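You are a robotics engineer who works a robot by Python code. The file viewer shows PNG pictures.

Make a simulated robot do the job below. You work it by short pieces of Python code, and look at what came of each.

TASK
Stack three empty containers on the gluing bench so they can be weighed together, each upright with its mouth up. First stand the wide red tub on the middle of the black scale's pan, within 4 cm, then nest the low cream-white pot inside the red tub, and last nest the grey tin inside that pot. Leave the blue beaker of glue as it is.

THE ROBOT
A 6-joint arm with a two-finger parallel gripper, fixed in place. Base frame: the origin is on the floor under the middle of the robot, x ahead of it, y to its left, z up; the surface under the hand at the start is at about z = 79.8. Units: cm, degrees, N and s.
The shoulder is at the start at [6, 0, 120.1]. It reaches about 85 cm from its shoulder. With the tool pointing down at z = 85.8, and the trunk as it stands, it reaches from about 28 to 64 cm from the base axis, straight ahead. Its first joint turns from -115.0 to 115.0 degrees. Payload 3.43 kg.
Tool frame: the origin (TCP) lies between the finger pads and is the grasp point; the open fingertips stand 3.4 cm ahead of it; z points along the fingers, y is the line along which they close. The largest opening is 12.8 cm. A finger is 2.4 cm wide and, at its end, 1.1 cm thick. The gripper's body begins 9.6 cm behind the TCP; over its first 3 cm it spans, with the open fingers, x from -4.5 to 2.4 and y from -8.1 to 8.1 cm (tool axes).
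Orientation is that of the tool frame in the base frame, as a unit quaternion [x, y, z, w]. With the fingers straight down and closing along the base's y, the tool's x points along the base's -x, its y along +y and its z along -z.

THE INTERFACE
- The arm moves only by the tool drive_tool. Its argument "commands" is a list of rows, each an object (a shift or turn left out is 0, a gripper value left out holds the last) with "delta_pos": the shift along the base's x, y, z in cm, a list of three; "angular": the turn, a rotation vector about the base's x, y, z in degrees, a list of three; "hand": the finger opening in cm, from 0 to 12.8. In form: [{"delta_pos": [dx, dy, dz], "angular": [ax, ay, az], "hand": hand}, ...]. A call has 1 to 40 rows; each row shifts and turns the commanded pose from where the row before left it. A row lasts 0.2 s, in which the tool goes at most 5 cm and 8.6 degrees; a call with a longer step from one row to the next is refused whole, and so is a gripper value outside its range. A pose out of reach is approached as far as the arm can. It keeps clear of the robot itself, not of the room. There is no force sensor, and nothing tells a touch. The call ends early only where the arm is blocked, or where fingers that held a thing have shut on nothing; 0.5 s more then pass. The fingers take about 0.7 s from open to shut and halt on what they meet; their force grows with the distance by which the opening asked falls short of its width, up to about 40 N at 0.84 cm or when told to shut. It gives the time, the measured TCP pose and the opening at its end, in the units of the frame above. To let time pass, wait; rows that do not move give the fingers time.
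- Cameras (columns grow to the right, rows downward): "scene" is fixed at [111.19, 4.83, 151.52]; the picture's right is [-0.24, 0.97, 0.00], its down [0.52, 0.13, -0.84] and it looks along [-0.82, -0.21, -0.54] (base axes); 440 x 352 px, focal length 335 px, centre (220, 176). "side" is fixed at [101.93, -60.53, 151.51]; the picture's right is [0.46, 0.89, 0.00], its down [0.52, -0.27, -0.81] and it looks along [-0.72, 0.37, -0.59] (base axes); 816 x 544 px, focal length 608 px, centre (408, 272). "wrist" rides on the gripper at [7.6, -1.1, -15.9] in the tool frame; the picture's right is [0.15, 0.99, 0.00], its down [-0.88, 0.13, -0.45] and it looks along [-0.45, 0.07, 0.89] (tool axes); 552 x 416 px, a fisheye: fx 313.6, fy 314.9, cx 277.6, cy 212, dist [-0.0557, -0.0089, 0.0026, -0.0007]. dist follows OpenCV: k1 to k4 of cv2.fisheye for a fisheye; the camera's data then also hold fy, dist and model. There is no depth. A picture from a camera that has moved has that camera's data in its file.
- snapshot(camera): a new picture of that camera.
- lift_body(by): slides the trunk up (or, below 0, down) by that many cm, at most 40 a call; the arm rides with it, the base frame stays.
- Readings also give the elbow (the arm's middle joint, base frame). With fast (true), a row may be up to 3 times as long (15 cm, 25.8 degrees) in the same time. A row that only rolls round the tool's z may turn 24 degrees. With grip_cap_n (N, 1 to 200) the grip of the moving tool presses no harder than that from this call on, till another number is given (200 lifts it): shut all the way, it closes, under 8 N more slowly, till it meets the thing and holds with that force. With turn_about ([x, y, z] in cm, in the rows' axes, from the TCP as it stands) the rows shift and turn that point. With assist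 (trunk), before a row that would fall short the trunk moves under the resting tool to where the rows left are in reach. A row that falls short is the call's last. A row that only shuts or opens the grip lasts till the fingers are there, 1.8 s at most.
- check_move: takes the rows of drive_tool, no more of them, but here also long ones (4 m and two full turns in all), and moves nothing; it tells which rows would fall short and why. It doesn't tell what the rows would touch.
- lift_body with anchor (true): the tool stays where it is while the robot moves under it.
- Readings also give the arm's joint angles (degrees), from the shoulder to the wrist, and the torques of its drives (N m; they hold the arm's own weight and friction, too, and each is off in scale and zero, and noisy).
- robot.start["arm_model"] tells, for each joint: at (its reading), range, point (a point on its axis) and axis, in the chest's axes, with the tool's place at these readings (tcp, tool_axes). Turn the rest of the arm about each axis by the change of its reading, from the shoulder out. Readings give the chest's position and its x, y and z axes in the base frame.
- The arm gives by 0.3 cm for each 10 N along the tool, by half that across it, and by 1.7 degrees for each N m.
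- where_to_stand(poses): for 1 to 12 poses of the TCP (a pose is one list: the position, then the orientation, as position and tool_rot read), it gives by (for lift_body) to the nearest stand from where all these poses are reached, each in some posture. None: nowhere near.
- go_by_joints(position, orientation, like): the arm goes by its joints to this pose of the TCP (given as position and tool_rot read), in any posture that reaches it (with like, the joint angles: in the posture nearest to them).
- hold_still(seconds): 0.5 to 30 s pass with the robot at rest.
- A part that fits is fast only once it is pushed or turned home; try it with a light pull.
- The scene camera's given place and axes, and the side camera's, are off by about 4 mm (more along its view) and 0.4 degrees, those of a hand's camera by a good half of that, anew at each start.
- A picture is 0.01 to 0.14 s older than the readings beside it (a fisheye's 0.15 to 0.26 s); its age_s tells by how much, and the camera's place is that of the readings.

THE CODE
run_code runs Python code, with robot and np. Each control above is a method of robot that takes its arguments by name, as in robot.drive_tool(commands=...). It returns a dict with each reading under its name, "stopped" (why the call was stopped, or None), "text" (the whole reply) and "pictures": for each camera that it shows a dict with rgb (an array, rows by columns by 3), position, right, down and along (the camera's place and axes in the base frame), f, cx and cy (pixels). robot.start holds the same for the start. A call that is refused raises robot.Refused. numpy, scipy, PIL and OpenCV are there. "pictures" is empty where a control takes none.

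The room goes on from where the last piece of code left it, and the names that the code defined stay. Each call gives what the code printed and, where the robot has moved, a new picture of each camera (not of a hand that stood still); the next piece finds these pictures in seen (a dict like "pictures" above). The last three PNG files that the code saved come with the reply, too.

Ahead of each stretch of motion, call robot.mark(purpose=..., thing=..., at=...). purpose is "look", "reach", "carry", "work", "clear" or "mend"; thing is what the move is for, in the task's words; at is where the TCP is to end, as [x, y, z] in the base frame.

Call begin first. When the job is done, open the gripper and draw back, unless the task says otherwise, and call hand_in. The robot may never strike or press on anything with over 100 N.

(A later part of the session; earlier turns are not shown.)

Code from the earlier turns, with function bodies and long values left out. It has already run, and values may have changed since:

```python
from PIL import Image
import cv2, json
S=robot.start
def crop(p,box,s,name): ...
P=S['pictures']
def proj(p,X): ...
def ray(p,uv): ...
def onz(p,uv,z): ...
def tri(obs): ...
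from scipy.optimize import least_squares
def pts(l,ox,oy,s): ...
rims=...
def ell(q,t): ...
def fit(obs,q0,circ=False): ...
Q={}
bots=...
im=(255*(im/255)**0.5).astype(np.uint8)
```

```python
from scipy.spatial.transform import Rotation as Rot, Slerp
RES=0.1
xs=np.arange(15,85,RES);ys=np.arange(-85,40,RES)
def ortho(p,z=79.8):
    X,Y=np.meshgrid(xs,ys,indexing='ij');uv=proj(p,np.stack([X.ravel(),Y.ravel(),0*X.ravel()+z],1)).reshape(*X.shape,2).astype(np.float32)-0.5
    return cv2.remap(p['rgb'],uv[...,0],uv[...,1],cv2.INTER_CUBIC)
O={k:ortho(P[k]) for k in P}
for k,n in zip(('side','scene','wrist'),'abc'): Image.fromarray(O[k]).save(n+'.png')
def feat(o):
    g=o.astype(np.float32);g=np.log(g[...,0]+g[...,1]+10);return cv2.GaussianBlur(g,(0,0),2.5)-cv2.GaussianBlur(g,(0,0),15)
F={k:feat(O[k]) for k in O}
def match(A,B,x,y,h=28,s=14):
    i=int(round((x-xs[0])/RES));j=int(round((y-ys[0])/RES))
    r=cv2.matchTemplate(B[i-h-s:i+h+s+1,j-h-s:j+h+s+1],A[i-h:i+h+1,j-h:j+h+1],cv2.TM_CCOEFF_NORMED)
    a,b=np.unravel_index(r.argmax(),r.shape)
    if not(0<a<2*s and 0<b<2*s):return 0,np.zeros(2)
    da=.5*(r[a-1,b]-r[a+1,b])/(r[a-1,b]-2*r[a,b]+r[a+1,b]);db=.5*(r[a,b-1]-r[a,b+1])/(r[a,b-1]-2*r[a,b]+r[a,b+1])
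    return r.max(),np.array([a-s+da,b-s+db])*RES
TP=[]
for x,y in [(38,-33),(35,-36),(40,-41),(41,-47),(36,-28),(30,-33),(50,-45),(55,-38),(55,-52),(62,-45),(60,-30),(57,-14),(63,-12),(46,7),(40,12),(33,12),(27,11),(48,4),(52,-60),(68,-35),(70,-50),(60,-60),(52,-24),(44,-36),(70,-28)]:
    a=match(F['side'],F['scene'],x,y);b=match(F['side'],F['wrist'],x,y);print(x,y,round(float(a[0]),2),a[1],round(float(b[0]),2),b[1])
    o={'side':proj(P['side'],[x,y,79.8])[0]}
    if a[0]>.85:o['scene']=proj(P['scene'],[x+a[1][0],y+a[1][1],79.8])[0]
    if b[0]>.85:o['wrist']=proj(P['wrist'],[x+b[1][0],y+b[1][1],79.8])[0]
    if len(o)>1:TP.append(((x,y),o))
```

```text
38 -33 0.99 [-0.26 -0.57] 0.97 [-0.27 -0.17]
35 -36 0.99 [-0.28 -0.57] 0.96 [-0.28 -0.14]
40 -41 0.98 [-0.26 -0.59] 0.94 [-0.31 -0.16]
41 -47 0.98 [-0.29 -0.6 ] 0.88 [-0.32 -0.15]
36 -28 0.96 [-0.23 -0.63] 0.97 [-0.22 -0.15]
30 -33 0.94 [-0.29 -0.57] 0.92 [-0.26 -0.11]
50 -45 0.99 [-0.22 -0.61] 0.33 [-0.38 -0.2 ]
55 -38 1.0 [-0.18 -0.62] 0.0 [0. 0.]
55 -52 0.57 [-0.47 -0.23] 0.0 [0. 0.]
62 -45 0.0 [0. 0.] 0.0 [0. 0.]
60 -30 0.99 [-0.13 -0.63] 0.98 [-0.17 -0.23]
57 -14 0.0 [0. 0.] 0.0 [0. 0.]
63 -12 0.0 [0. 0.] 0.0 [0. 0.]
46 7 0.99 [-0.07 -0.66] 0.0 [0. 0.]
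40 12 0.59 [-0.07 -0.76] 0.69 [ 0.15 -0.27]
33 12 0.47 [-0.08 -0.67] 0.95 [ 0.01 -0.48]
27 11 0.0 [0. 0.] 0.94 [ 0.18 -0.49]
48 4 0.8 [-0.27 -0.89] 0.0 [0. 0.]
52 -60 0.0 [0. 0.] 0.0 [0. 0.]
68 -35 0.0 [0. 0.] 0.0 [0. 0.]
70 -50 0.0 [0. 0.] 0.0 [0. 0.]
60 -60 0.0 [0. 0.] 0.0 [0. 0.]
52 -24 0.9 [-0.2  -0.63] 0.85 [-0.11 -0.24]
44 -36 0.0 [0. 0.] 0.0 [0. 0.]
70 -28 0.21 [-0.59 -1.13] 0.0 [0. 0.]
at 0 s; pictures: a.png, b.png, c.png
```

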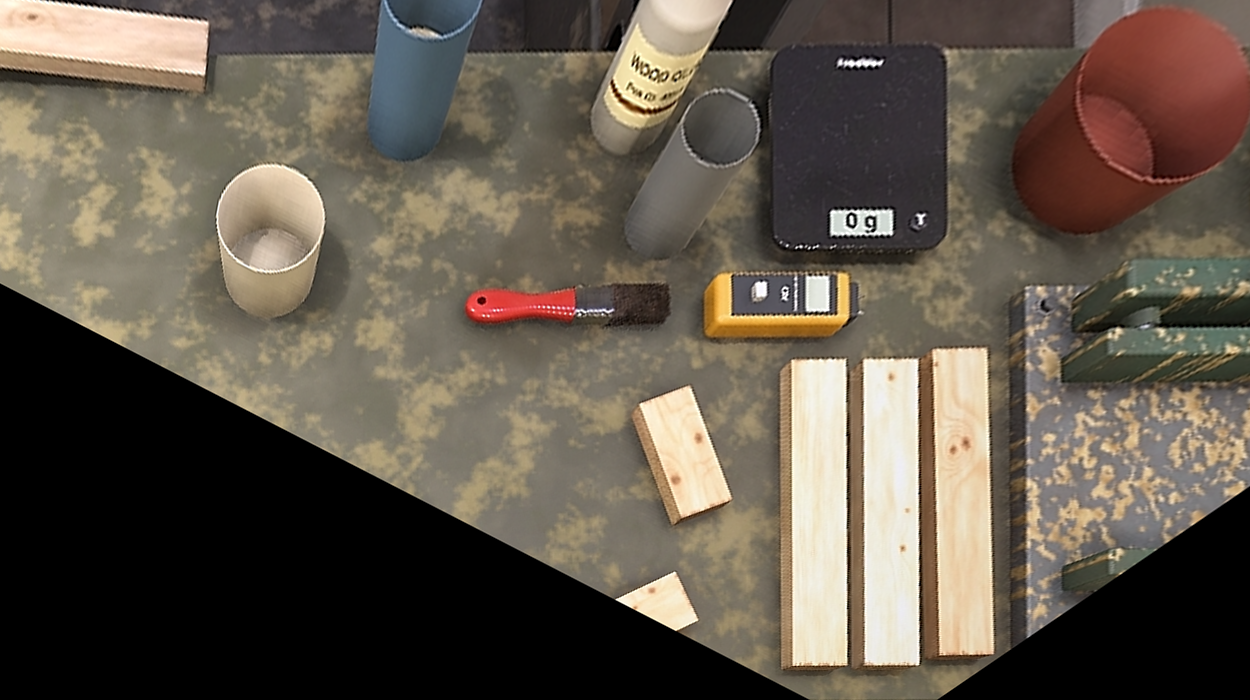

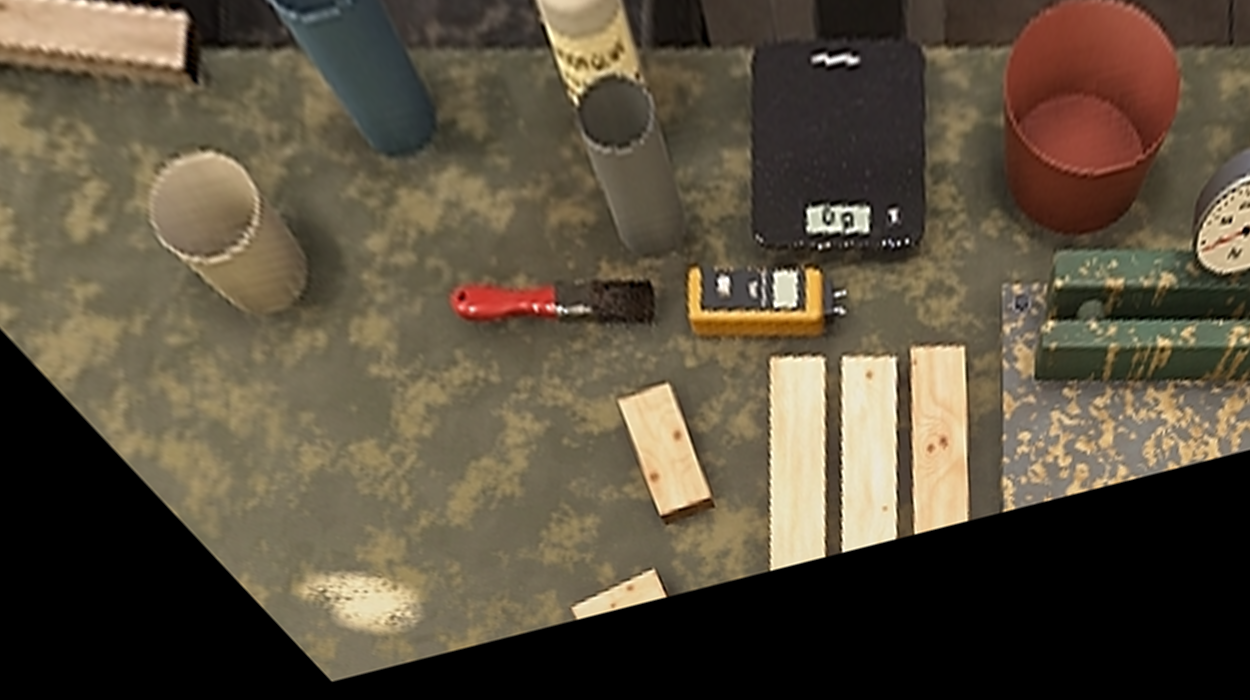

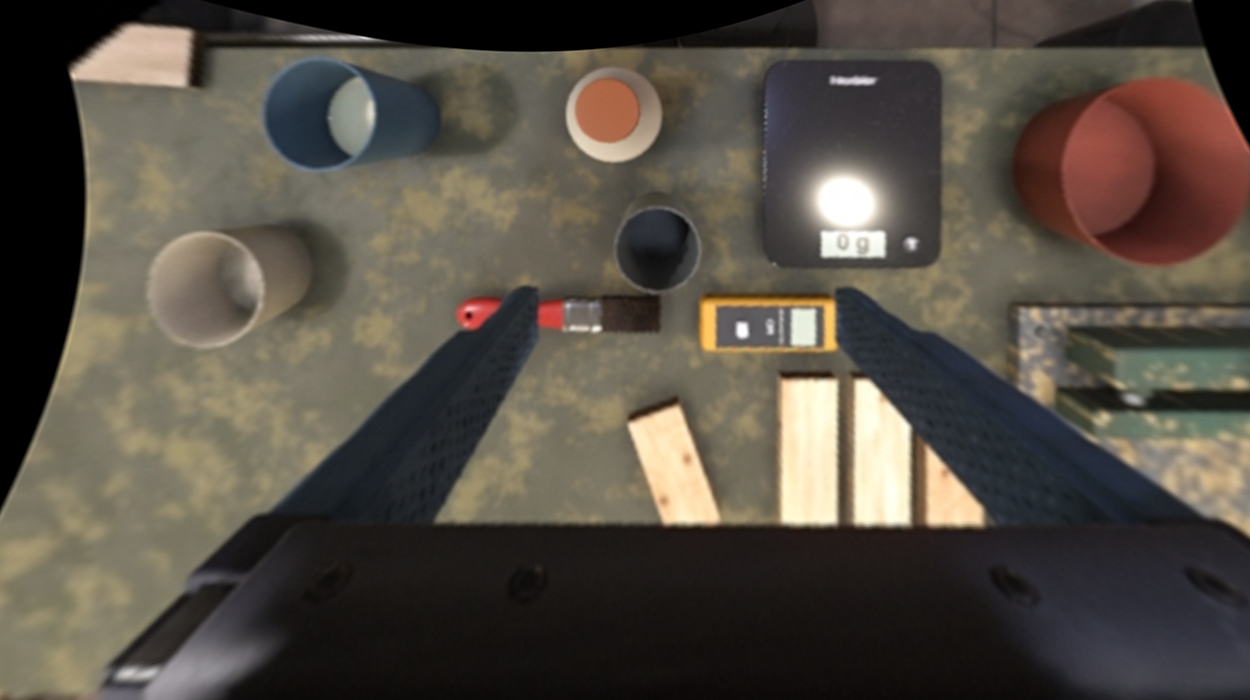

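```python
def overlay(p,box,s,lines,name,gam=1):
    im=Image.fromarray((255*(p['rgb']/255.)**gam).astype(np.uint8)).crop(box); im=np.array(im.resize((im.width*s,im.height*s),Image.BICUBIC))
    for L in lines:
        uv=(proj(p,L)-box[:2])*s
        cv2.polylines(im,[np.round(uv*16).astype(np.int32)],False,(0,255,0),1,cv2.LINE_AA,4)
    Image.fromarray(im).save(name)
def fingers(r):
    R=Rot.from_quat(r['tool_rot']);w=r['gripper_width']/2;out=[]
    for s in(-1,1):
        for L in([(-1.2,w,3.4),(1.2,w,3.4),(1.2,w+1.1,3.4),(-1.2,w+1.1,3.4),(-1.2,w,3.4)],[(-1.2,w,3.4),(-1.2,w,-8)],[(1.2,w,3.4),(1.2,w,-8)]):
            out.append(R.apply(np.array(L)*[1,s,1])+r['position'])
    return out
overlay(P['side'],(380,80,560,250),6,fingers(S),'a.png')
overlay(P['scene'],(155,80,255,190),9,fingers(S),'b.png')
overlay(P['wrist'],(60,130,500,320),4,fingers(S),'c.png',.6)
R0=Rot.from_quat([0,1,0,0])
def ori(yaw=0,pitch=0,roll=0):
    # pitch>0: fingers point outward along the yaw azimuth; roll>0: fingers point to +y
    return Rot.from_euler('z',yaw,degrees=True)*Rot.from_euler('y',-pitch,degrees=True)*Rot.from_euler('x',roll,degrees=True)*R0
def ws(l):
    r=robot.where_to_stand(poses=[[*map(float,p),*map(float,R.as_quat())] for p,R in l]);return r['text']
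print(ws([((31.7,15,85.5),ori(0,0,8)),((31.2,-8.3,87.6),ori(0,0,8))]))
print(ws([((31.7,30,85.5),ori(0,0,-8)),((31.2,7,87.6),ori(0,0,-8))]))
for pt in(20,25,30,35):
    print(pt,ws([((42,-58.3,86),ori(-58,pt))]),ws([((42,-58.3,86),ori(-58,pt)),((40,-55,98),ori(-58,pt)),((31.2,-.7,88.5),ori(-58,pt)),((31.2,-.7,99),ori(-58,pt))]))
```

```text
by: 0.0
by: 0.0
20 by: None by: None
25 by: None by: None
30 by: -10.0 by: None
35 by: -10.0 by: None
at 0 s; pictures: scene, wrist, side, a.png, b.png, c.png
```

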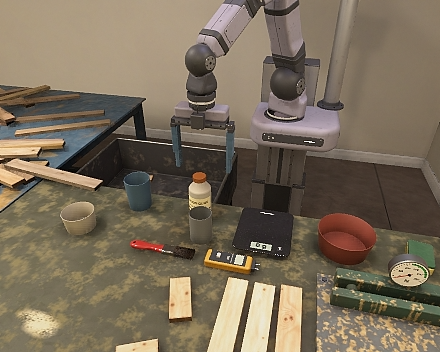

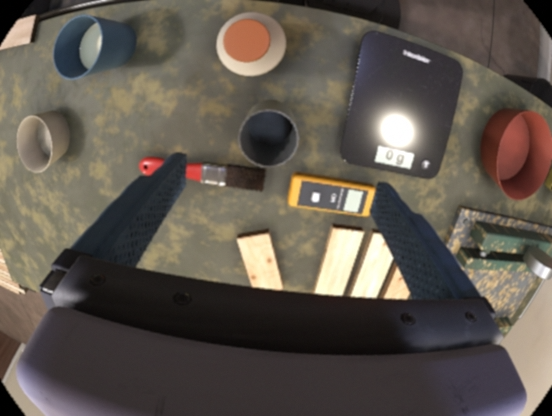

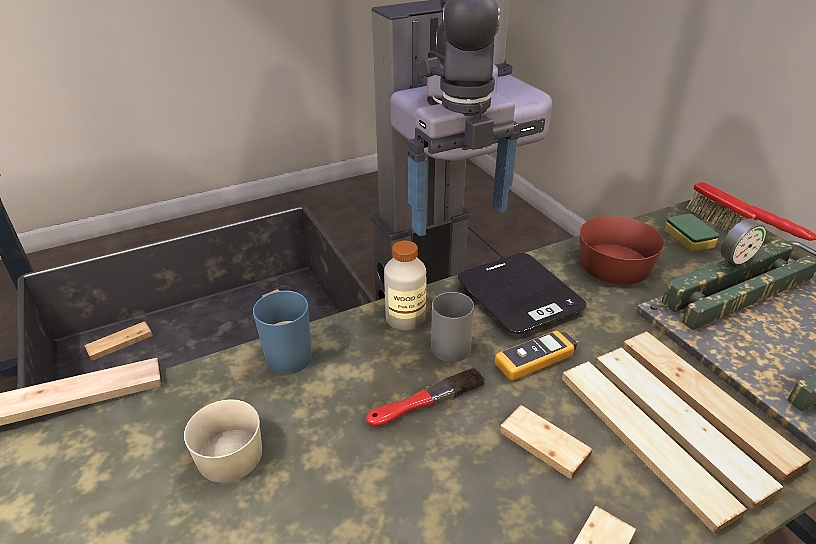

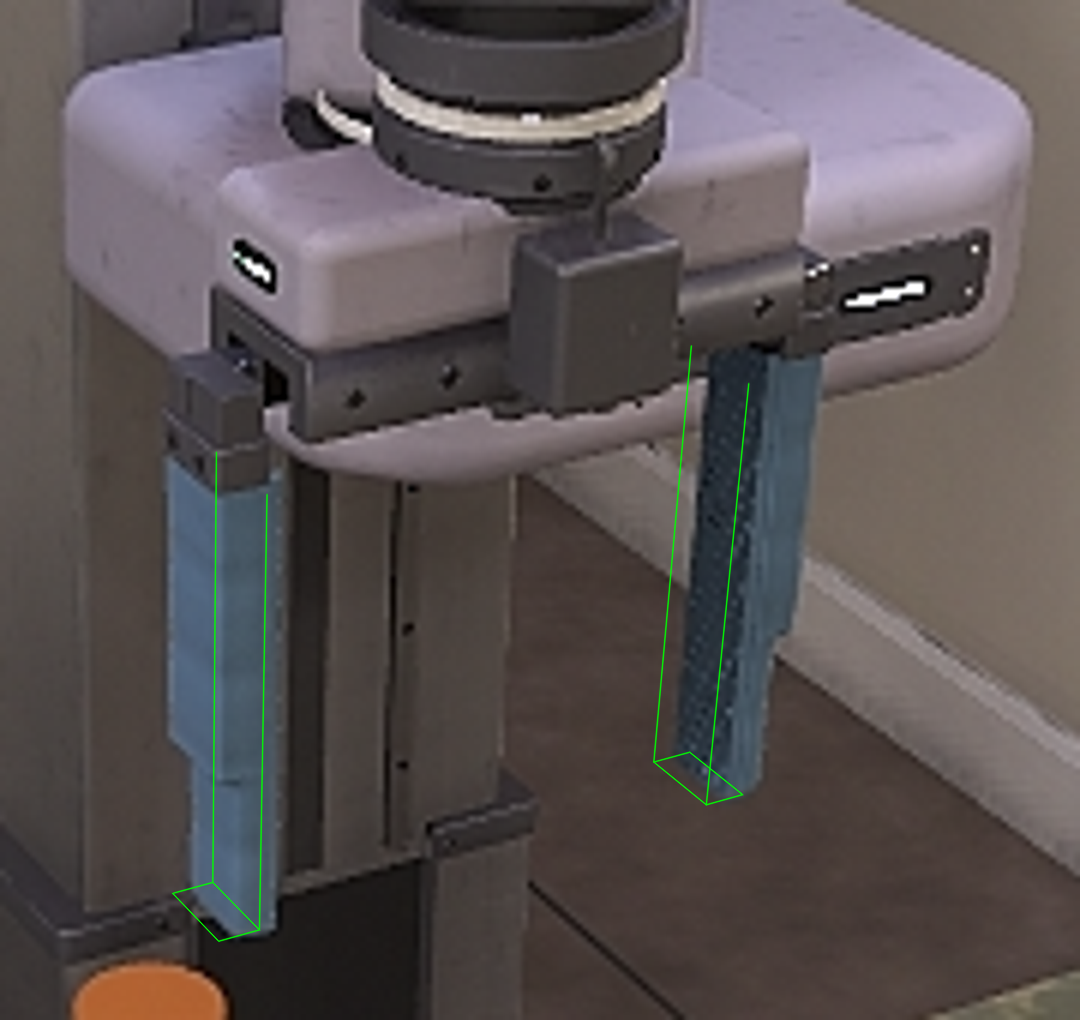

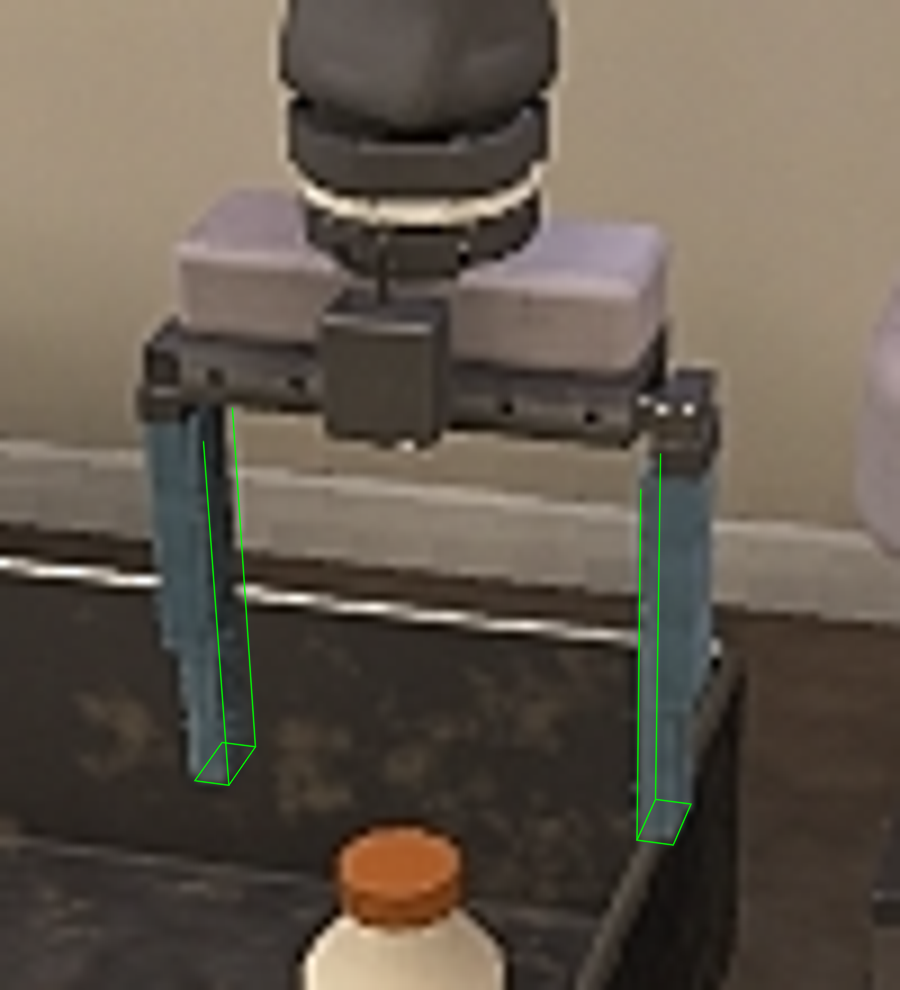

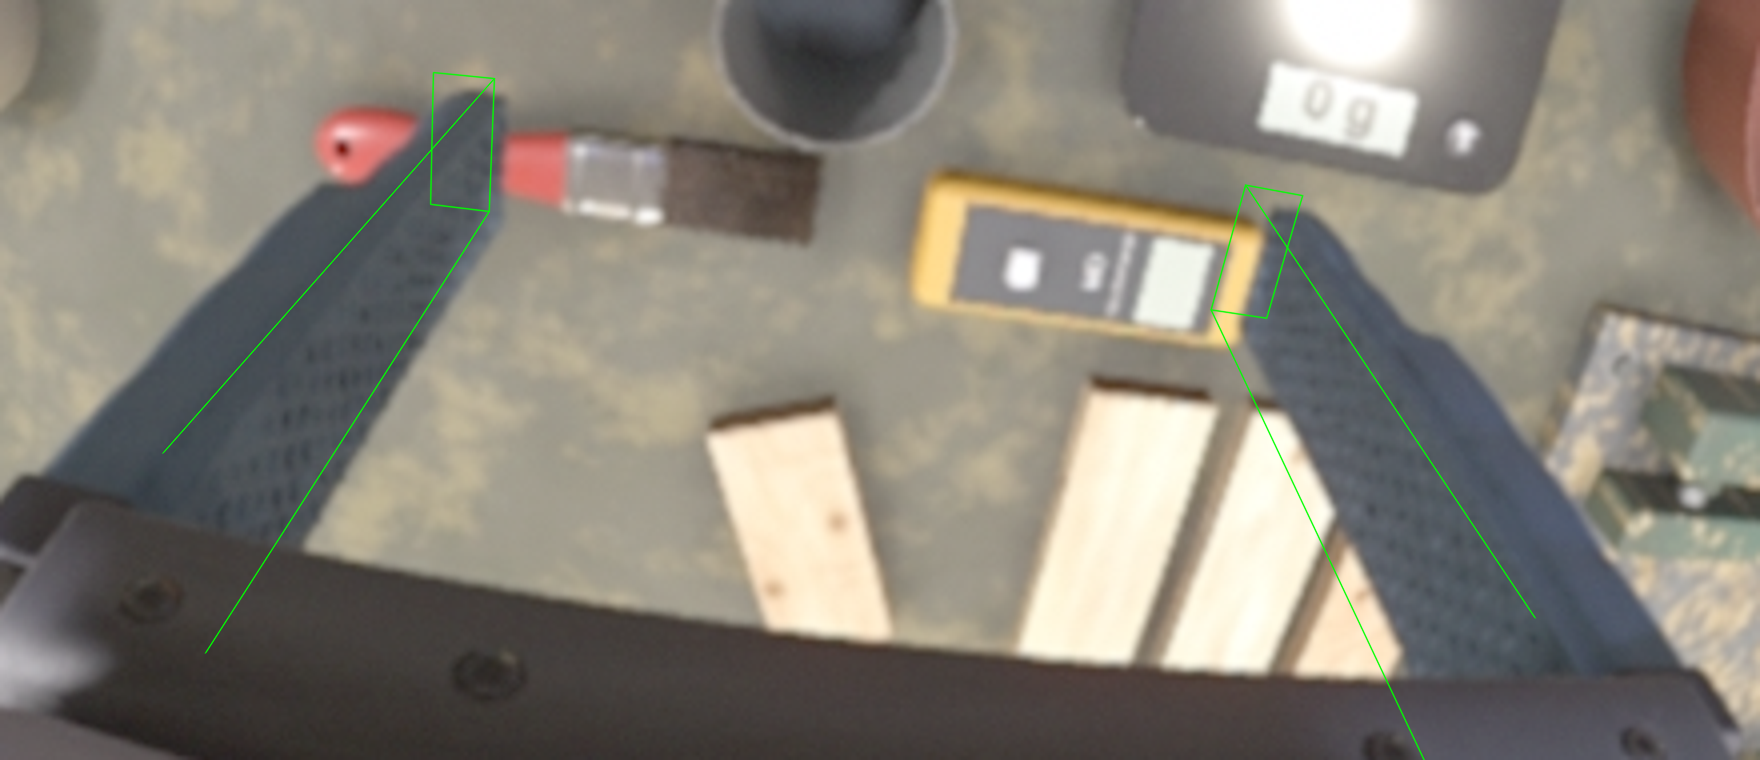

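```python
CAL={k:np.zeros(6) for k in P}
def cal(p,k,c=None):
    c=CAL[k] if c is None else c
    M=np.stack([p['right'],p['down'],p['along']],1);q=dict(p)
    q['position']=np.array(p['position'])+M@c[:3]
    M2=M@Rot.from_rotvec(np.radians(c[3:])).as_matrix()
    q['right'],q['down'],q['along']=M2.T
    return q
tips=Rot.from_quat(S['tool_rot']).apply([[0,-6.39,3.4],[0,6.39,3.4]])+S['position']
FT={'side':proj(P['side'],tips)+np.array([[18,-1],[21,0]])/6,'scene':proj(P['scene'],tips)+np.array([[-8,-1],[0,-2]])/9,'wrist':proj(P['wrist'],tips)+np.array([[14,10],[28,21]])/4}
FREE=[{'side':(420+746/5,190+556/5),'scene':(170+658/6,160+530/6),'wrist':(1277/3,492/3)},{'side':(420+508/5,190+810/5),'scene':(170+292/6,160+567/6),'wrist':(946/3,591/3)},{'side':(420+378/5,190+383/5),'scene':(170+583/6,160+321/6),'wrist':(1250/3,170/3)},{'side':(420+628/5,190+609/5),'scene':(170+546/6,160+517/6),'wrist':(1184/3,472/3)},{'side':(370+280/8,230+140/8),'scene':(40+1116/7,160+110/7),'wrist':(740/3,121/3)}]
ks=['side','scene','wrist']
def res(v):
    C={k:cal(P[k],k,v[6*i:6*i+6]) for i,k in enumerate(ks)};zt=79.8+v[18];r=[v[18]/0.1]
    for i,k in enumerate(ks):
        s=np.array([.3,.3,.5,.3,.3,.3])*(0.6 if k=='wrist' else 1);r+=list(v[6*i:6*i+6]/s)
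        r+=list((proj(C[k],tips)-FT[k]).ravel()/(1.2 if k=='wrist' else .7))
    for _,o in TP:
        X=np.array([onz(C[k],w,zt)[:2] for k,w in o.items()]);r+=list((X-X.mean(0)).ravel()/0.06)
    for o in FREE:
        X,_=tri([(C[k],w) for k,w in o.items()])
        for k,w in o.items(): r+=list((proj(C[k],X)[0]-w)/0.6)
    return np.array(r)
o=least_squares(res,np.zeros(19),loss='soft_l1');print(o.x,np.sqrt(np.mean(o.fun**2)))
for i,k in enumerate(ks):CAL[k]=o.x[6*i:6*i+6]
C={k:cal(P[k],k) for k in ks}
for n in rims:
    Q[n],e=fit([(C[k],v) for k,v in rims[n].items()],Q[n],True);print(n,Q[n][:4],e)
    for k,v in bots[n].items(): print('   ',k,np.array([np.linalg.norm(onz(C[k],w,79.8)[:2]-Q[n][:2]) for w in v]))
for o_ in FREE: print(tri([(C[k],w) for k,w in o_.items()])[0])
for pt in(26,28,30):
    print(pt,ws([((42,-58.6,86),ori(-58,pt))]))
for yaw in(-58,-75,-90,-105,-120):
    print(yaw,[ws([((31.2,-1,z),ori(yaw,30))]) for z in(88.5,94,100)])
```

```text
[-0.11 -0.16  0.27 -0.08 -0.24  0.32  0.04  0.11  0.52  0.04  0.04  0.06
 -0.37 -0.2   0.01  0.06  0.1  -0.05 -0.02] 0.5130126088611413
pot [ 41.63 -58.58  85.68   4.89] 0.08930889969537978
    side [4.47 4.52 4.56 4.62 4.73 4.64 4.57 4.58 4.52]
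    scene [4.4  4.42 4.57 4.31 4.31 4.33]
    wrist [4.4  4.67 4.42]
tin [ 37.3  -19.68  89.22   3.3 ] 0.06814791076651738
    side [3.45 3.52 3.49 3.4  3.28 3.24 3.32]
    scene [3.48 3.31 3.1  3.11 3.2 ]
tub [31.38 22.36 86.27  7.93] 0.24618099980438826
    side [7.11 7.19 7.15 7.04 6.98 6.9  6.85]
    scene [7.06 7.1  7.04 7.   6.89 6.85 6.76]
    wrist [6.43 6.31 6.36 7.  ]
[38.55  4.31 81.91]
[ 46.26 -11.9   83.01]
[23.08 -1.19 81.62]
[38.69 -1.06 81.6 ]
[ 26.87 -23.01  95.24]
26 by: None
28 by: -10.0
30 by: -10.0
-58 ['by: 10.0', 'by: 10.0', 'by: -10.0']
-75 ['by: 0.0', 'by: 0.0', 'by: 0.0']
-90 ['by: 0.0', 'by: 0.0', 'by: 0.0']
-105 ['by: 0.0', 'by: 0.0', 'by: 0.0']
-120 ['by: 0.0', 'by: 0.0', 'by: 0.0']
at 0 s; pictures: scene, wrist, side
```

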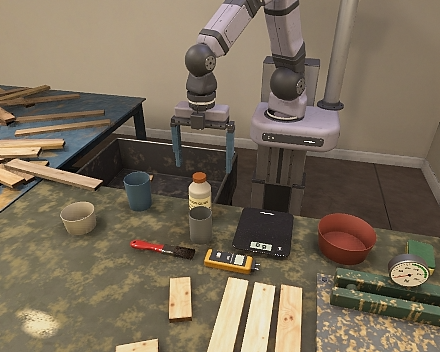

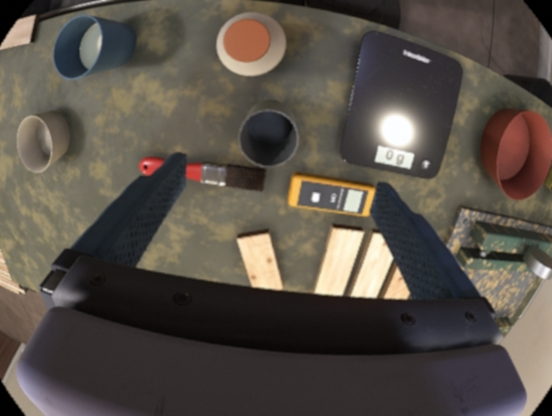

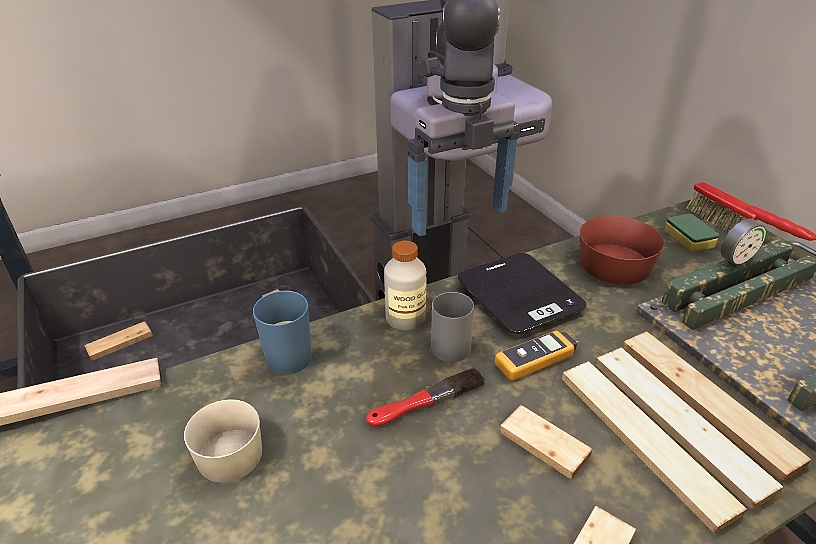

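```python
def circ(c,z,r):
    t=np.linspace(0,2*np.pi,60);return np.stack([c[0]+r*np.cos(t),c[1]+r*np.sin(t),z+0*t],1)
q,e=fit([(C[k],v) for k,v in rims['tub'].items() if k!='wrist'],Q['tub'],True);print(q,e)
L=[circ(q,q[2],q[3]),circ(q,79.8,6.9)]
overlay(C['side'],(560,200,680,300),9,L,'a.png');overlay(C['wrist'],(460,90,552,220),8,L,'b.png')
def legs(start,wps):
    p=np.array(start['position']);R=Rot.from_quat(start['tool_rot']);rows=[]
    for p2,R2 in wps:
        rows.append({'delta_pos':[float(v) for v in np.array(p2)-p],'angular':[float(v) for v in np.degrees((R2*R.inv()).as_rotvec())]});p=np.array(p2);R=R2
    return rows
for nm,w in {'near':[((31.4,14,94),ori(0,0,8)),((31.4,14.7,85.5),ori(0,0,8)),((31.4,14.7,91),ori(0,0,8)),((30.8,-8.7,91),ori(0,0,8)),((30.8,-8.7,87.3),ori(0,0,8)),((31,-9.5,98),ori(0,0,8))],
 'far':[((31.4,31,94),ori(0,0,-8)),((31.4,30,85.5),ori(0,0,-8)),((31.4,30,91),ori(0,0,-8)),((30.8,6.7,91),ori(0,0,-8)),((30.8,6.7,87.3),ori(0,0,-8)),((31,7.5,98),ori(0,0,-8))]}.items():
    print(nm,robot.check_move(commands=legs(S,w))['text'])
for pt in(30,33,36,40):
    print(pt,robot.check_move(commands=legs(S,[((39,-54.4,95),ori(-58.7,pt)),((41.4,-58.2,86.4),ori(-58.7,pt)),((41.4,-58.2,95),ori(-58.7,pt)),((46,-30,100),ori(-70,pt)),((31,-1,100),ori(-90,pt)),((31,-1,88.5),ori(-90,pt)),((31,3,96),ori(-90,pt))]))['text'])
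```

```text
[31.24 22.36 86.13  7.87  7.82 13.37] 0.1392696367317692
near every row is in reach
far every row is in reach
30 every row is in reach
33 every row is in reach
36 would fall short: row 6 (row 6: joint 6 at its end (1 is at the shoulder); short by 0.7 cm and 0.0 degrees; another posture of the arm reaches the last pose; with assist the robot looks for a place from which the rows are in reach)
40 would fall short: row 1, 6 (row 1: the arm can't take that pose from this posture; short by 0.5 cm and 1.0 degrees; another posture of the arm reaches the last pose; with assist the robot looks for a place from which the rows are in reach)
at 0 s; pictures: scene, wrist, side, a.png, b.png
```

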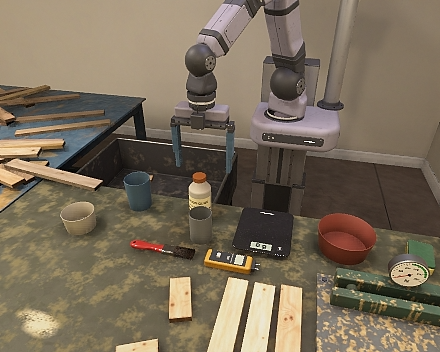

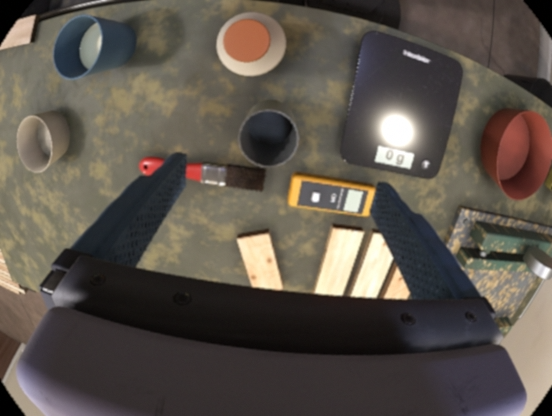

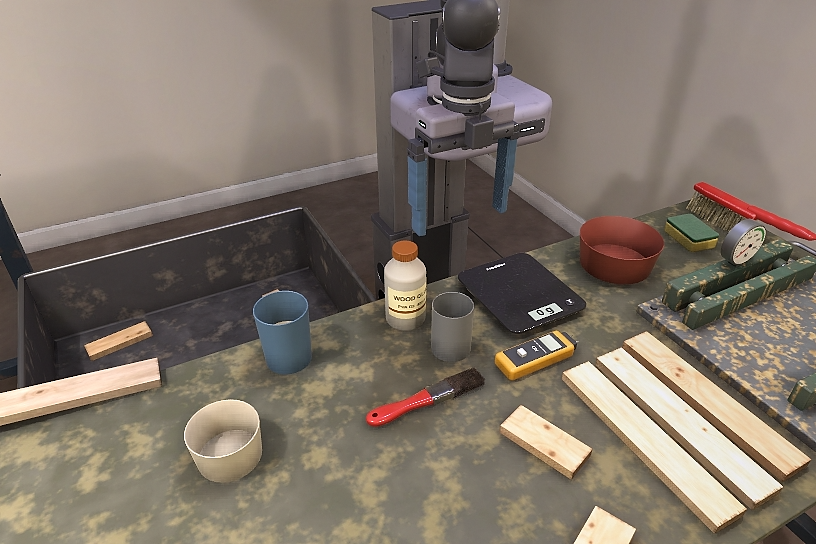

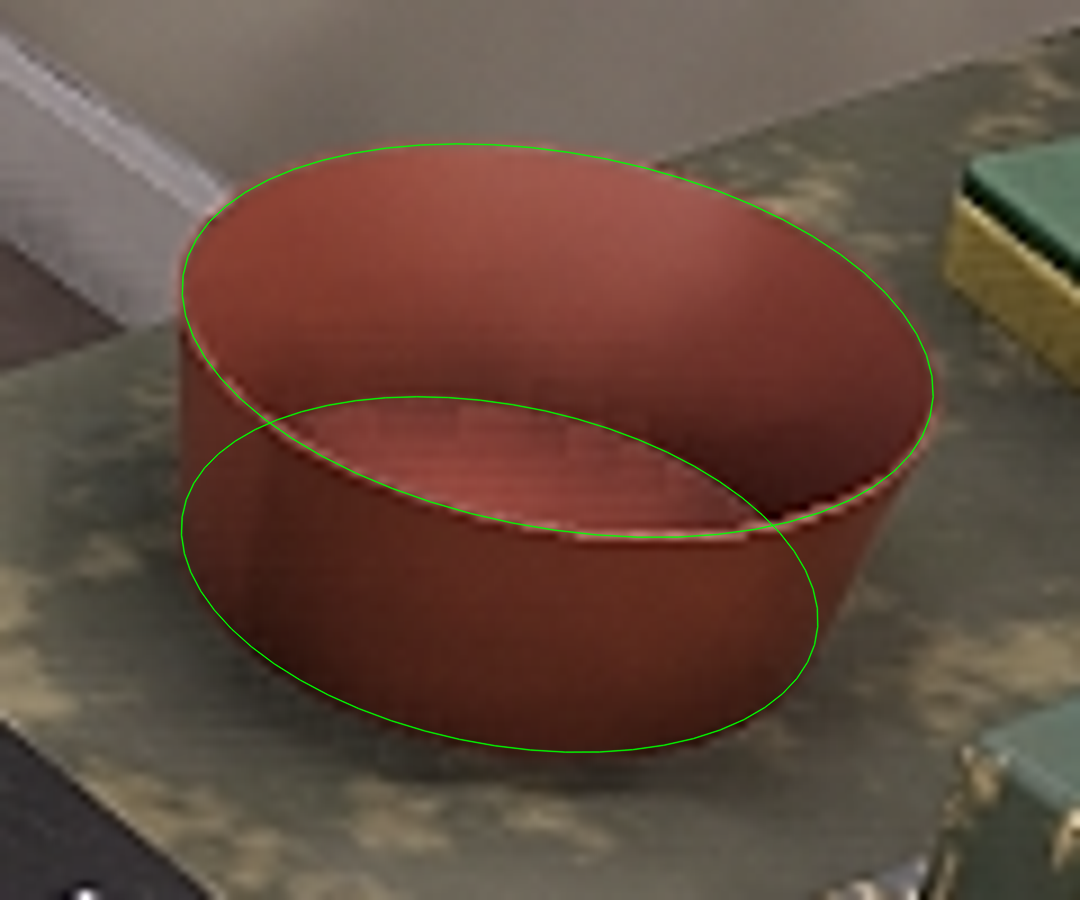

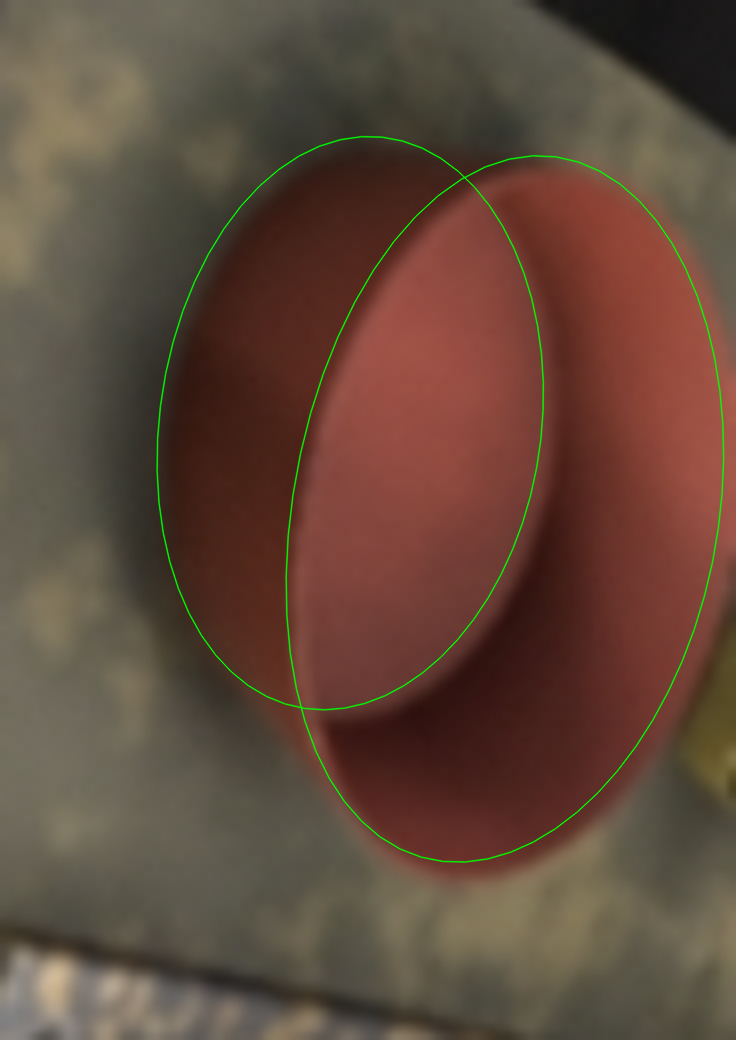

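```python
from scipy.interpolate import BSpline
CMD={'p':np.array(S['position'],float),'R':Rot.from_quat(S['tool_rot']),'h':12.8}
def plan(ctrl,R2=None,h2=None,v=4.0,rspan=(0,1),hspan=(0,1),ramp=3,n=None):
    # smooth B-spline from the commanded pose through control points, eased at both ends
    c=np.array([CMD['p']]+[np.array(x,float) for x in ctrl]);k=min(2,len(c)-1)
    t=np.r_[[0]*k,np.linspace(0,1,len(c)-k+1),[1]*k];X=BSpline(t,c,k)(np.linspace(0,1,800))
    s=np.r_[0,np.cumsum(np.linalg.norm(np.diff(X,axis=0),axis=1))];Ln=s[-1]
    R2=CMD['R'] if R2 is None else R2
    Rf=R2 if callable(R2) else (lambda f,sl=Slerp([0,1],Rot.concatenate([CMD['R'],R2])):sl(f))
    N=n or max(2,int(np.ceil(Ln/v)))
    while True:
        w=np.minimum(1,np.minimum(np.arange(N)+1,np.arange(N,0,-1))/(ramp+1));f=np.cumsum(w)/w.sum()
        rows=[];p=CMD['p'];R=CMD['R'];path=[]
        for u in f:
            q=np.array([np.interp(u*Ln,s,X[:,i]) for i in range(3)]);Rn=Rf(float(np.clip((u-rspan[0])/(rspan[1]-rspan[0]),0,1)))
            row={'delta_pos':[float(a) for a in q-p],'angular':[float(a) for a in np.degrees((Rn*R.inv()).as_rotvec())]}
            if h2 is not None and u>hspan[0]: row['hand']=float(CMD['h']+(h2-CMD['h'])*np.clip((u-hspan[0])/(hspan[1]-hspan[0]),0,1))
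            rows.append(row);p=q;R=Rn;path.append(q)
        if max(np.linalg.norm(r['delta_pos']) for r in rows)<=v+1e-6 and max(np.linalg.norm(r['angular']) for r in rows)<=8.2:break
        N+=1
    return {'rows':rows,'p':p,'R':R,'h':CMD['h'] if h2 is None else h2,'path':np.array(path)}
def go(pl,then=None,**kw):
    global LAST
    rows=pl['rows']+([{'hand':float(then)}] if then is not None else [])
    LAST=robot.drive_tool(commands=rows,**kw);CMD.update(p=pl['p'],R=pl['R'],h=pl['h'] if then is None else then)
    print(LAST['stopped'],LAST['text']);print('cmd',CMD['p'],'err',np.array(LAST['position'])-CMD['p'],np.degrees((Rot.from_quat(LAST['tool_rot'])*CMD['R'].inv()).as_rotvec()))
    return LAST
Rt=ori(0,0,8.3);zt=Rt.apply([0,0,1])
G=np.array([31.4,22.5-7.85,86.3])+0.4*zt
pre=G-6.0*zt
pl=plan([(33,10,106),pre],Rt,3.6,rspan=(0,.85),hspan=(0,.8))
ck=robot.check_move(commands=pl['rows'])['text'];print(ck,len(pl['rows']))
if ck.startswith('every'):
    robot.mark(purpose='reach',thing='wide red tub',at=[float(a) for a in G]);go(pl)
```

```text
every row is in reach 13
None clock: 3.1
position: [31.38, 13.84, 91.83]
tool_rot: [0.002, 0.997, 0.071, 0.0]
gripper_width: 3.6
joint angles: [-22.1, 26.7, 0.0, 138.9, 33.8, 13.6, -10.6]
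joint torques: [0.45, -9.03, 0.55, -2.17, 0.17, -0.03, -0.02]
elbow: [21.21, 6.26, 144.84]
joints allow a turn about the tool's z of: [180.0, -160.0]
trunk travel left (down, up): [-88.1, 10.9]
chest position: [0.06, -0.01, 120.04]
chest axes: [[1.0, 0.0, 0.0001], [0.0, 1.0, 0.0], [-0.0001, 0.0, 1.0]]
cmd [31.4  13.84 91.84] err [-0.02 -0.   -0.01] [-0.15  0.02 -0.23]
at 3 s; pictures: scene, wrist, side
```

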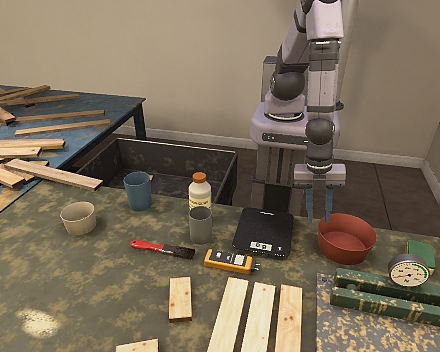

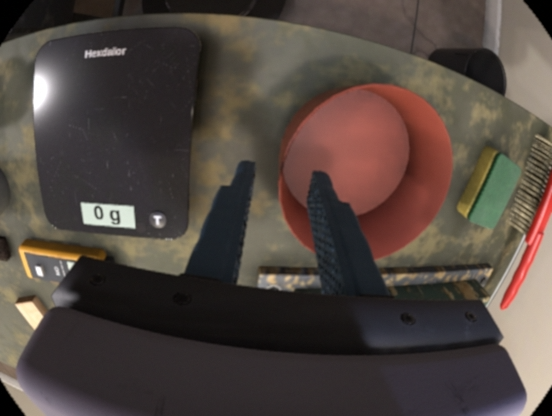

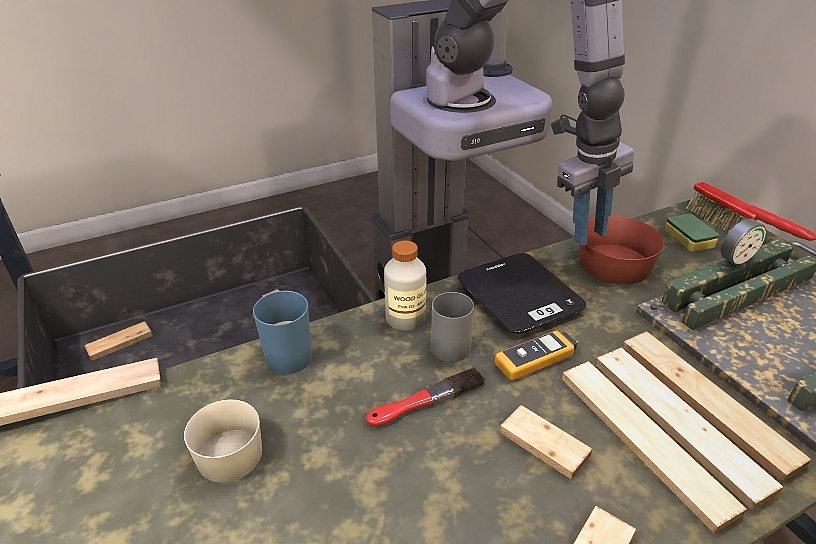

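```python
P1=dict(seen);S1=LAST;C1={k:cal(P1[k],k) for k in ks}
L=[circ((31.4,22.5),86.3,7.9),circ((31.4,22.5),80.0,6.8)]+fingers(LAST)
overlay(C1['wrist'],(210,60,480,290),5,L,'a.png')
overlay(C1['side'],(560,180,680,300),9,L,'b.png')
crop(P1['wrist'],(20,20,220,250),5,'c.png')
```

```text
at 3 s; pictures: a.png, b.png, c.png
```

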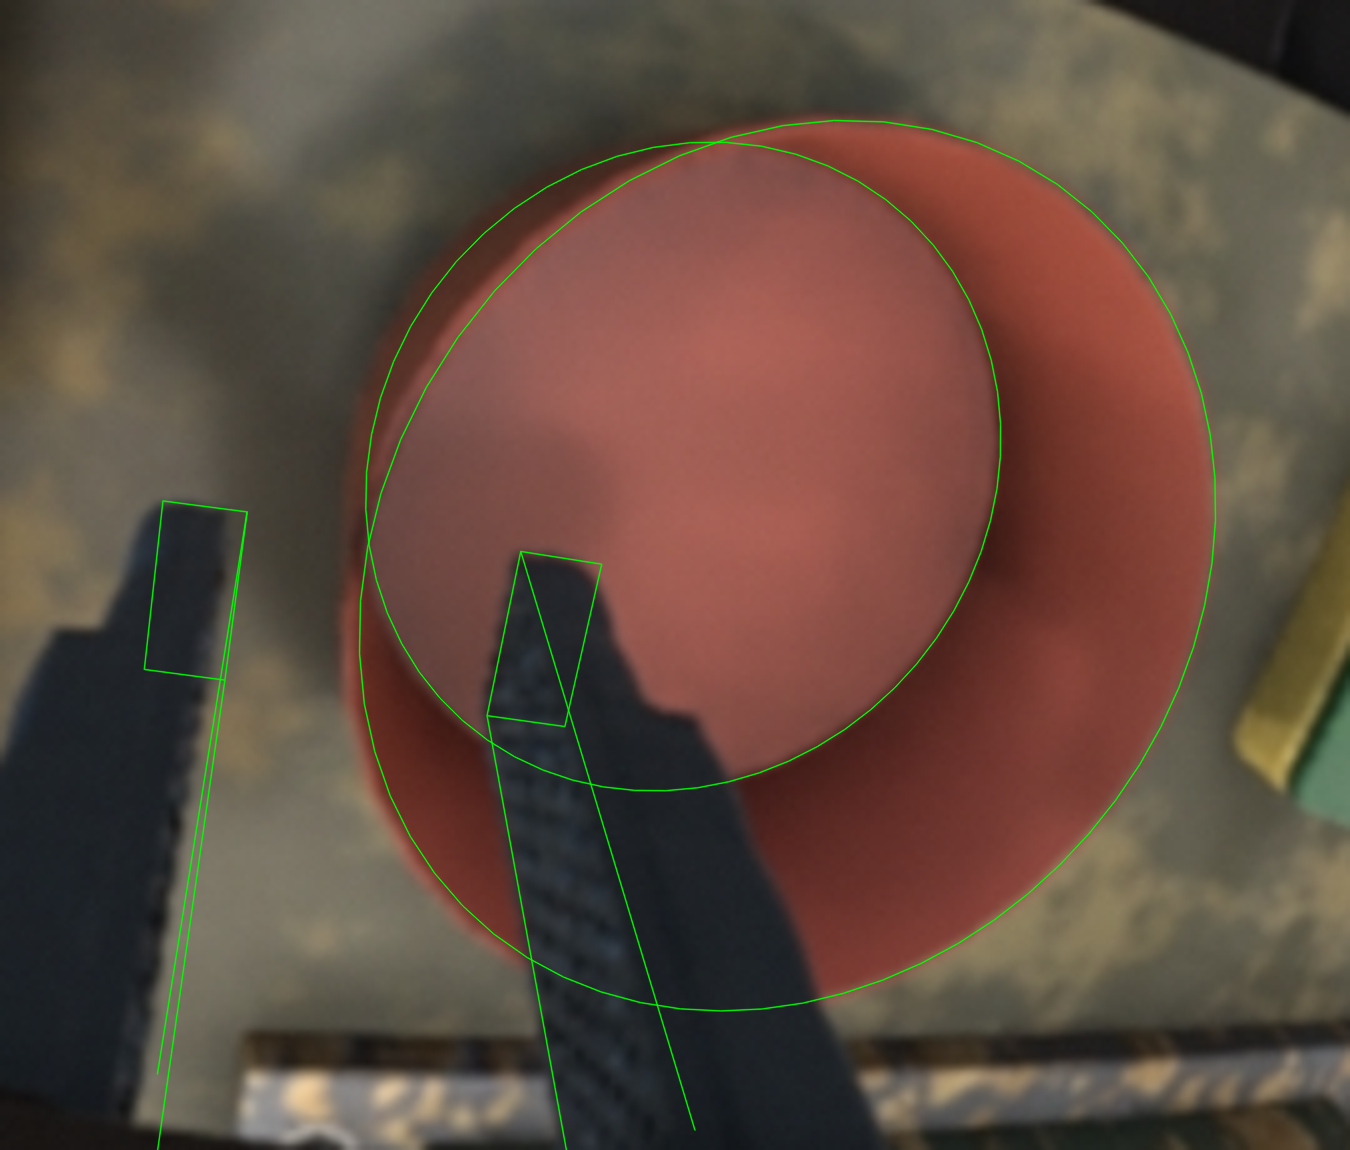

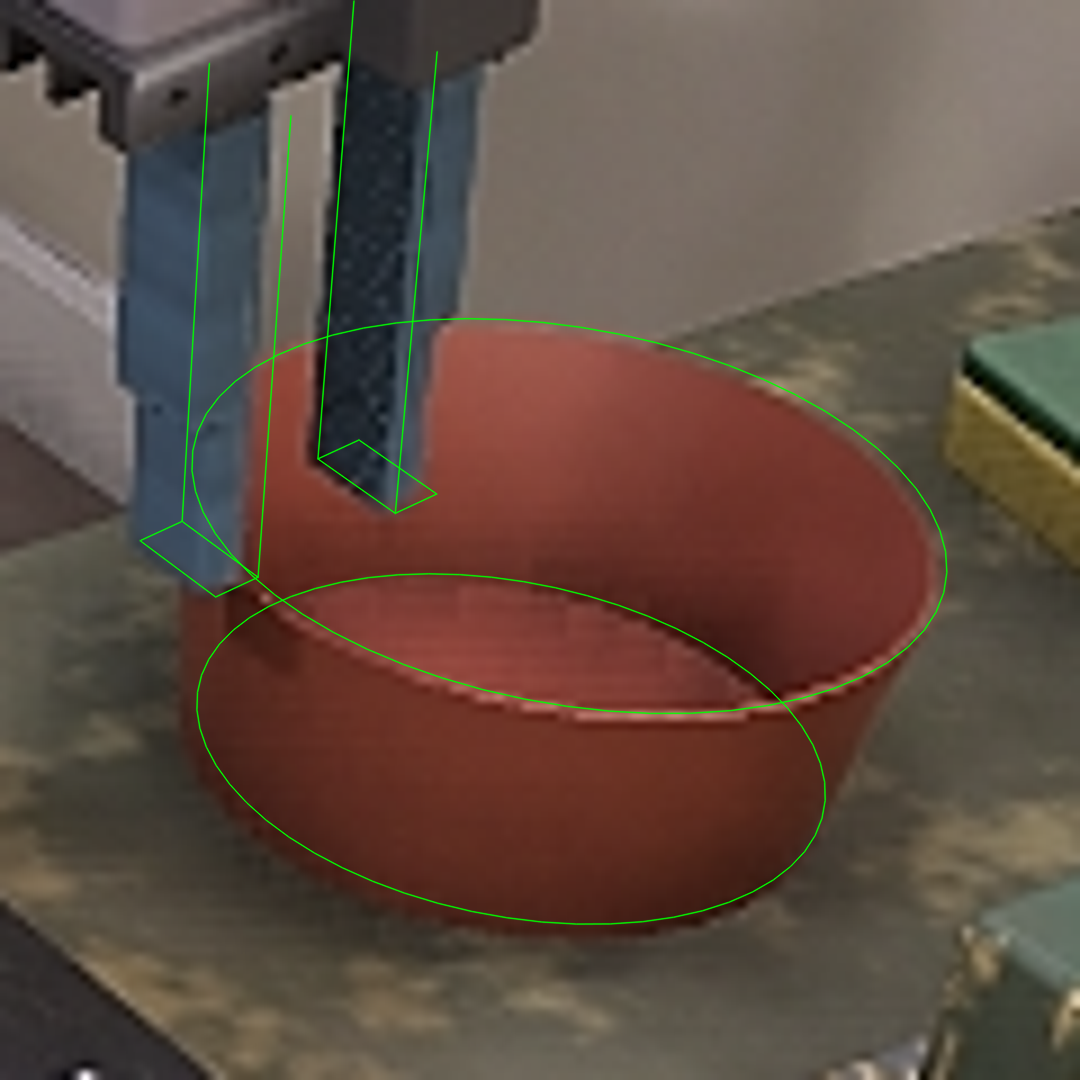

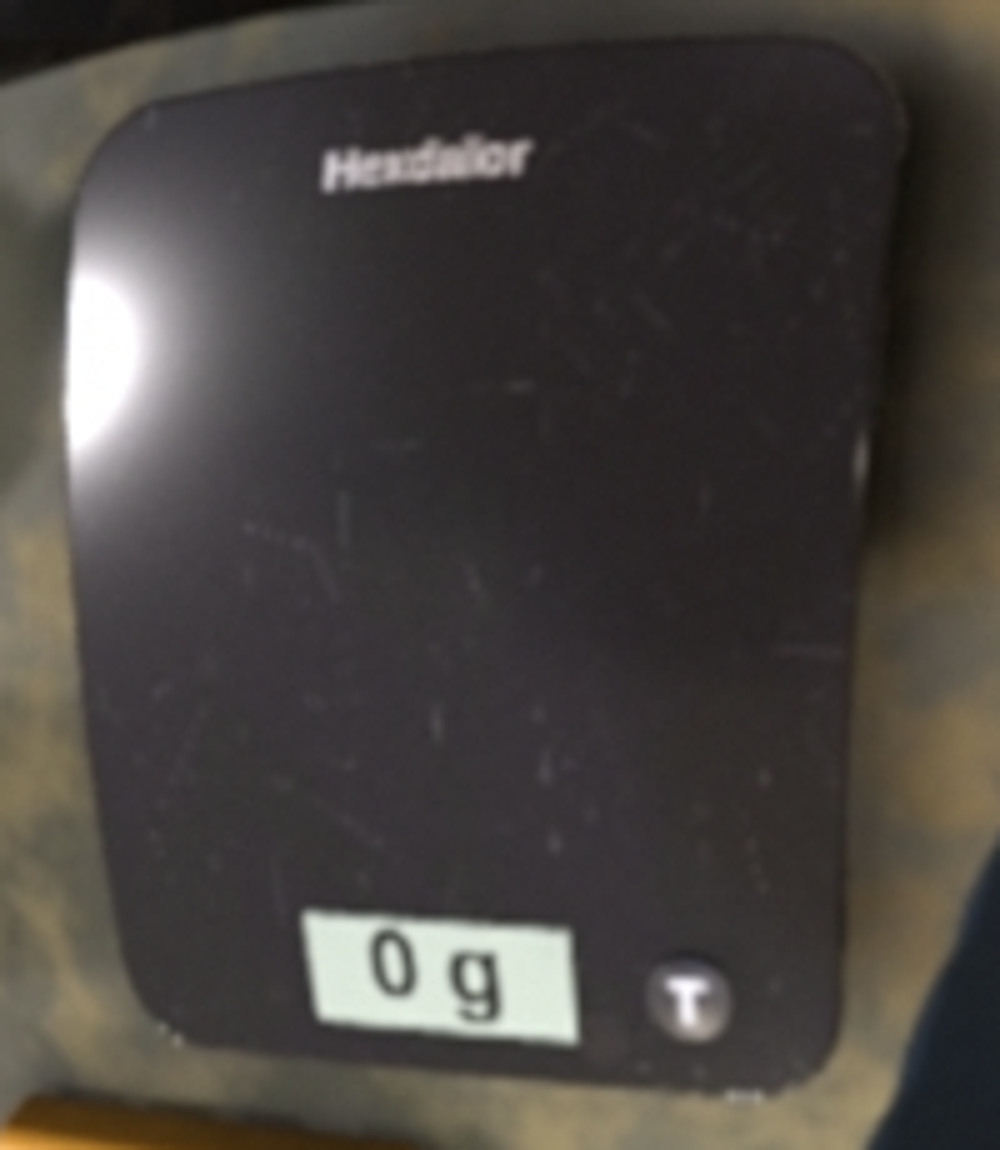

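```python
for i,w in((2,(427,165)),(3,(442,977)),(0,(686,1000))):
    uv=pts([w],20,20,5)[0]
    print(tri([(C[k],x) for k,x in FREE[i].items()]+[(C1['wrist'],uv)])[0],tri([(C['wrist'],FREE[i]['wrist']),(C1['wrist'],uv)]))
for w in pts([(75,550),(857,570),(480,55),(470,1070)],20,20,5):print(onz(C1['wrist'],w,81.65))
G=G+[-0.03,-0.05,0]
robot.mark(purpose='reach',thing='wide red tub',at=[float(a) for a in G])
go(plan([G],v=2.0,ramp=2),then=0,grip_cap_n=25)
```

```text
[23.12 -1.15 81.59] (array([23.15, -1.01, 81.66]), [np.float64(0.08475470277701756), np.float64(0.08475470277702343)])
[38.67 -1.02 81.55] (array([38.71, -0.96, 81.5 ]), [np.float64(0.016050261729684427), np.float64(0.01605026172966712)])
[38.56  4.32 81.91] (array([38.54,  4.36, 81.97]), [np.float64(0.003381370105110692), np.float64(0.0033813701051122426)])
[29.89 -9.15 81.65]
[30.29  7.36 81.65]
[21.3  -0.21 81.65]
[40.7  -0.54 81.65]
None clock: 5.6
position: [31.46, 14.89, 85.88]
tool_rot: [0.001, 0.997, 0.074, 0.0]
gripper_width: 0.42
joint angles: [-23.5, 39.8, 0.0, 135.3, 78.7, 7.9, -54.7]
joint torques: [0.77, -9.05, 0.83, -0.54, 0.03, -0.1, -0.09]
elbow: [25.86, 8.59, 140.68]
joints allow a turn about the tool's z of: [230.0, -120.0]
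trunk travel left (down, up): [-88.1, 10.9]
chest position: [0.07, -0.01, 120.04]
chest axes: [[1.0, 0.0, 0.0], [0.0, 1.0, 0.0], [0.0, 0.0, 1.0]]
cmd [31.37 14.66 85.9 ] err [ 0.09  0.23 -0.02] [ 0.19  0.01 -0.11]
at 6 s; pictures: scene, wrist, side
```

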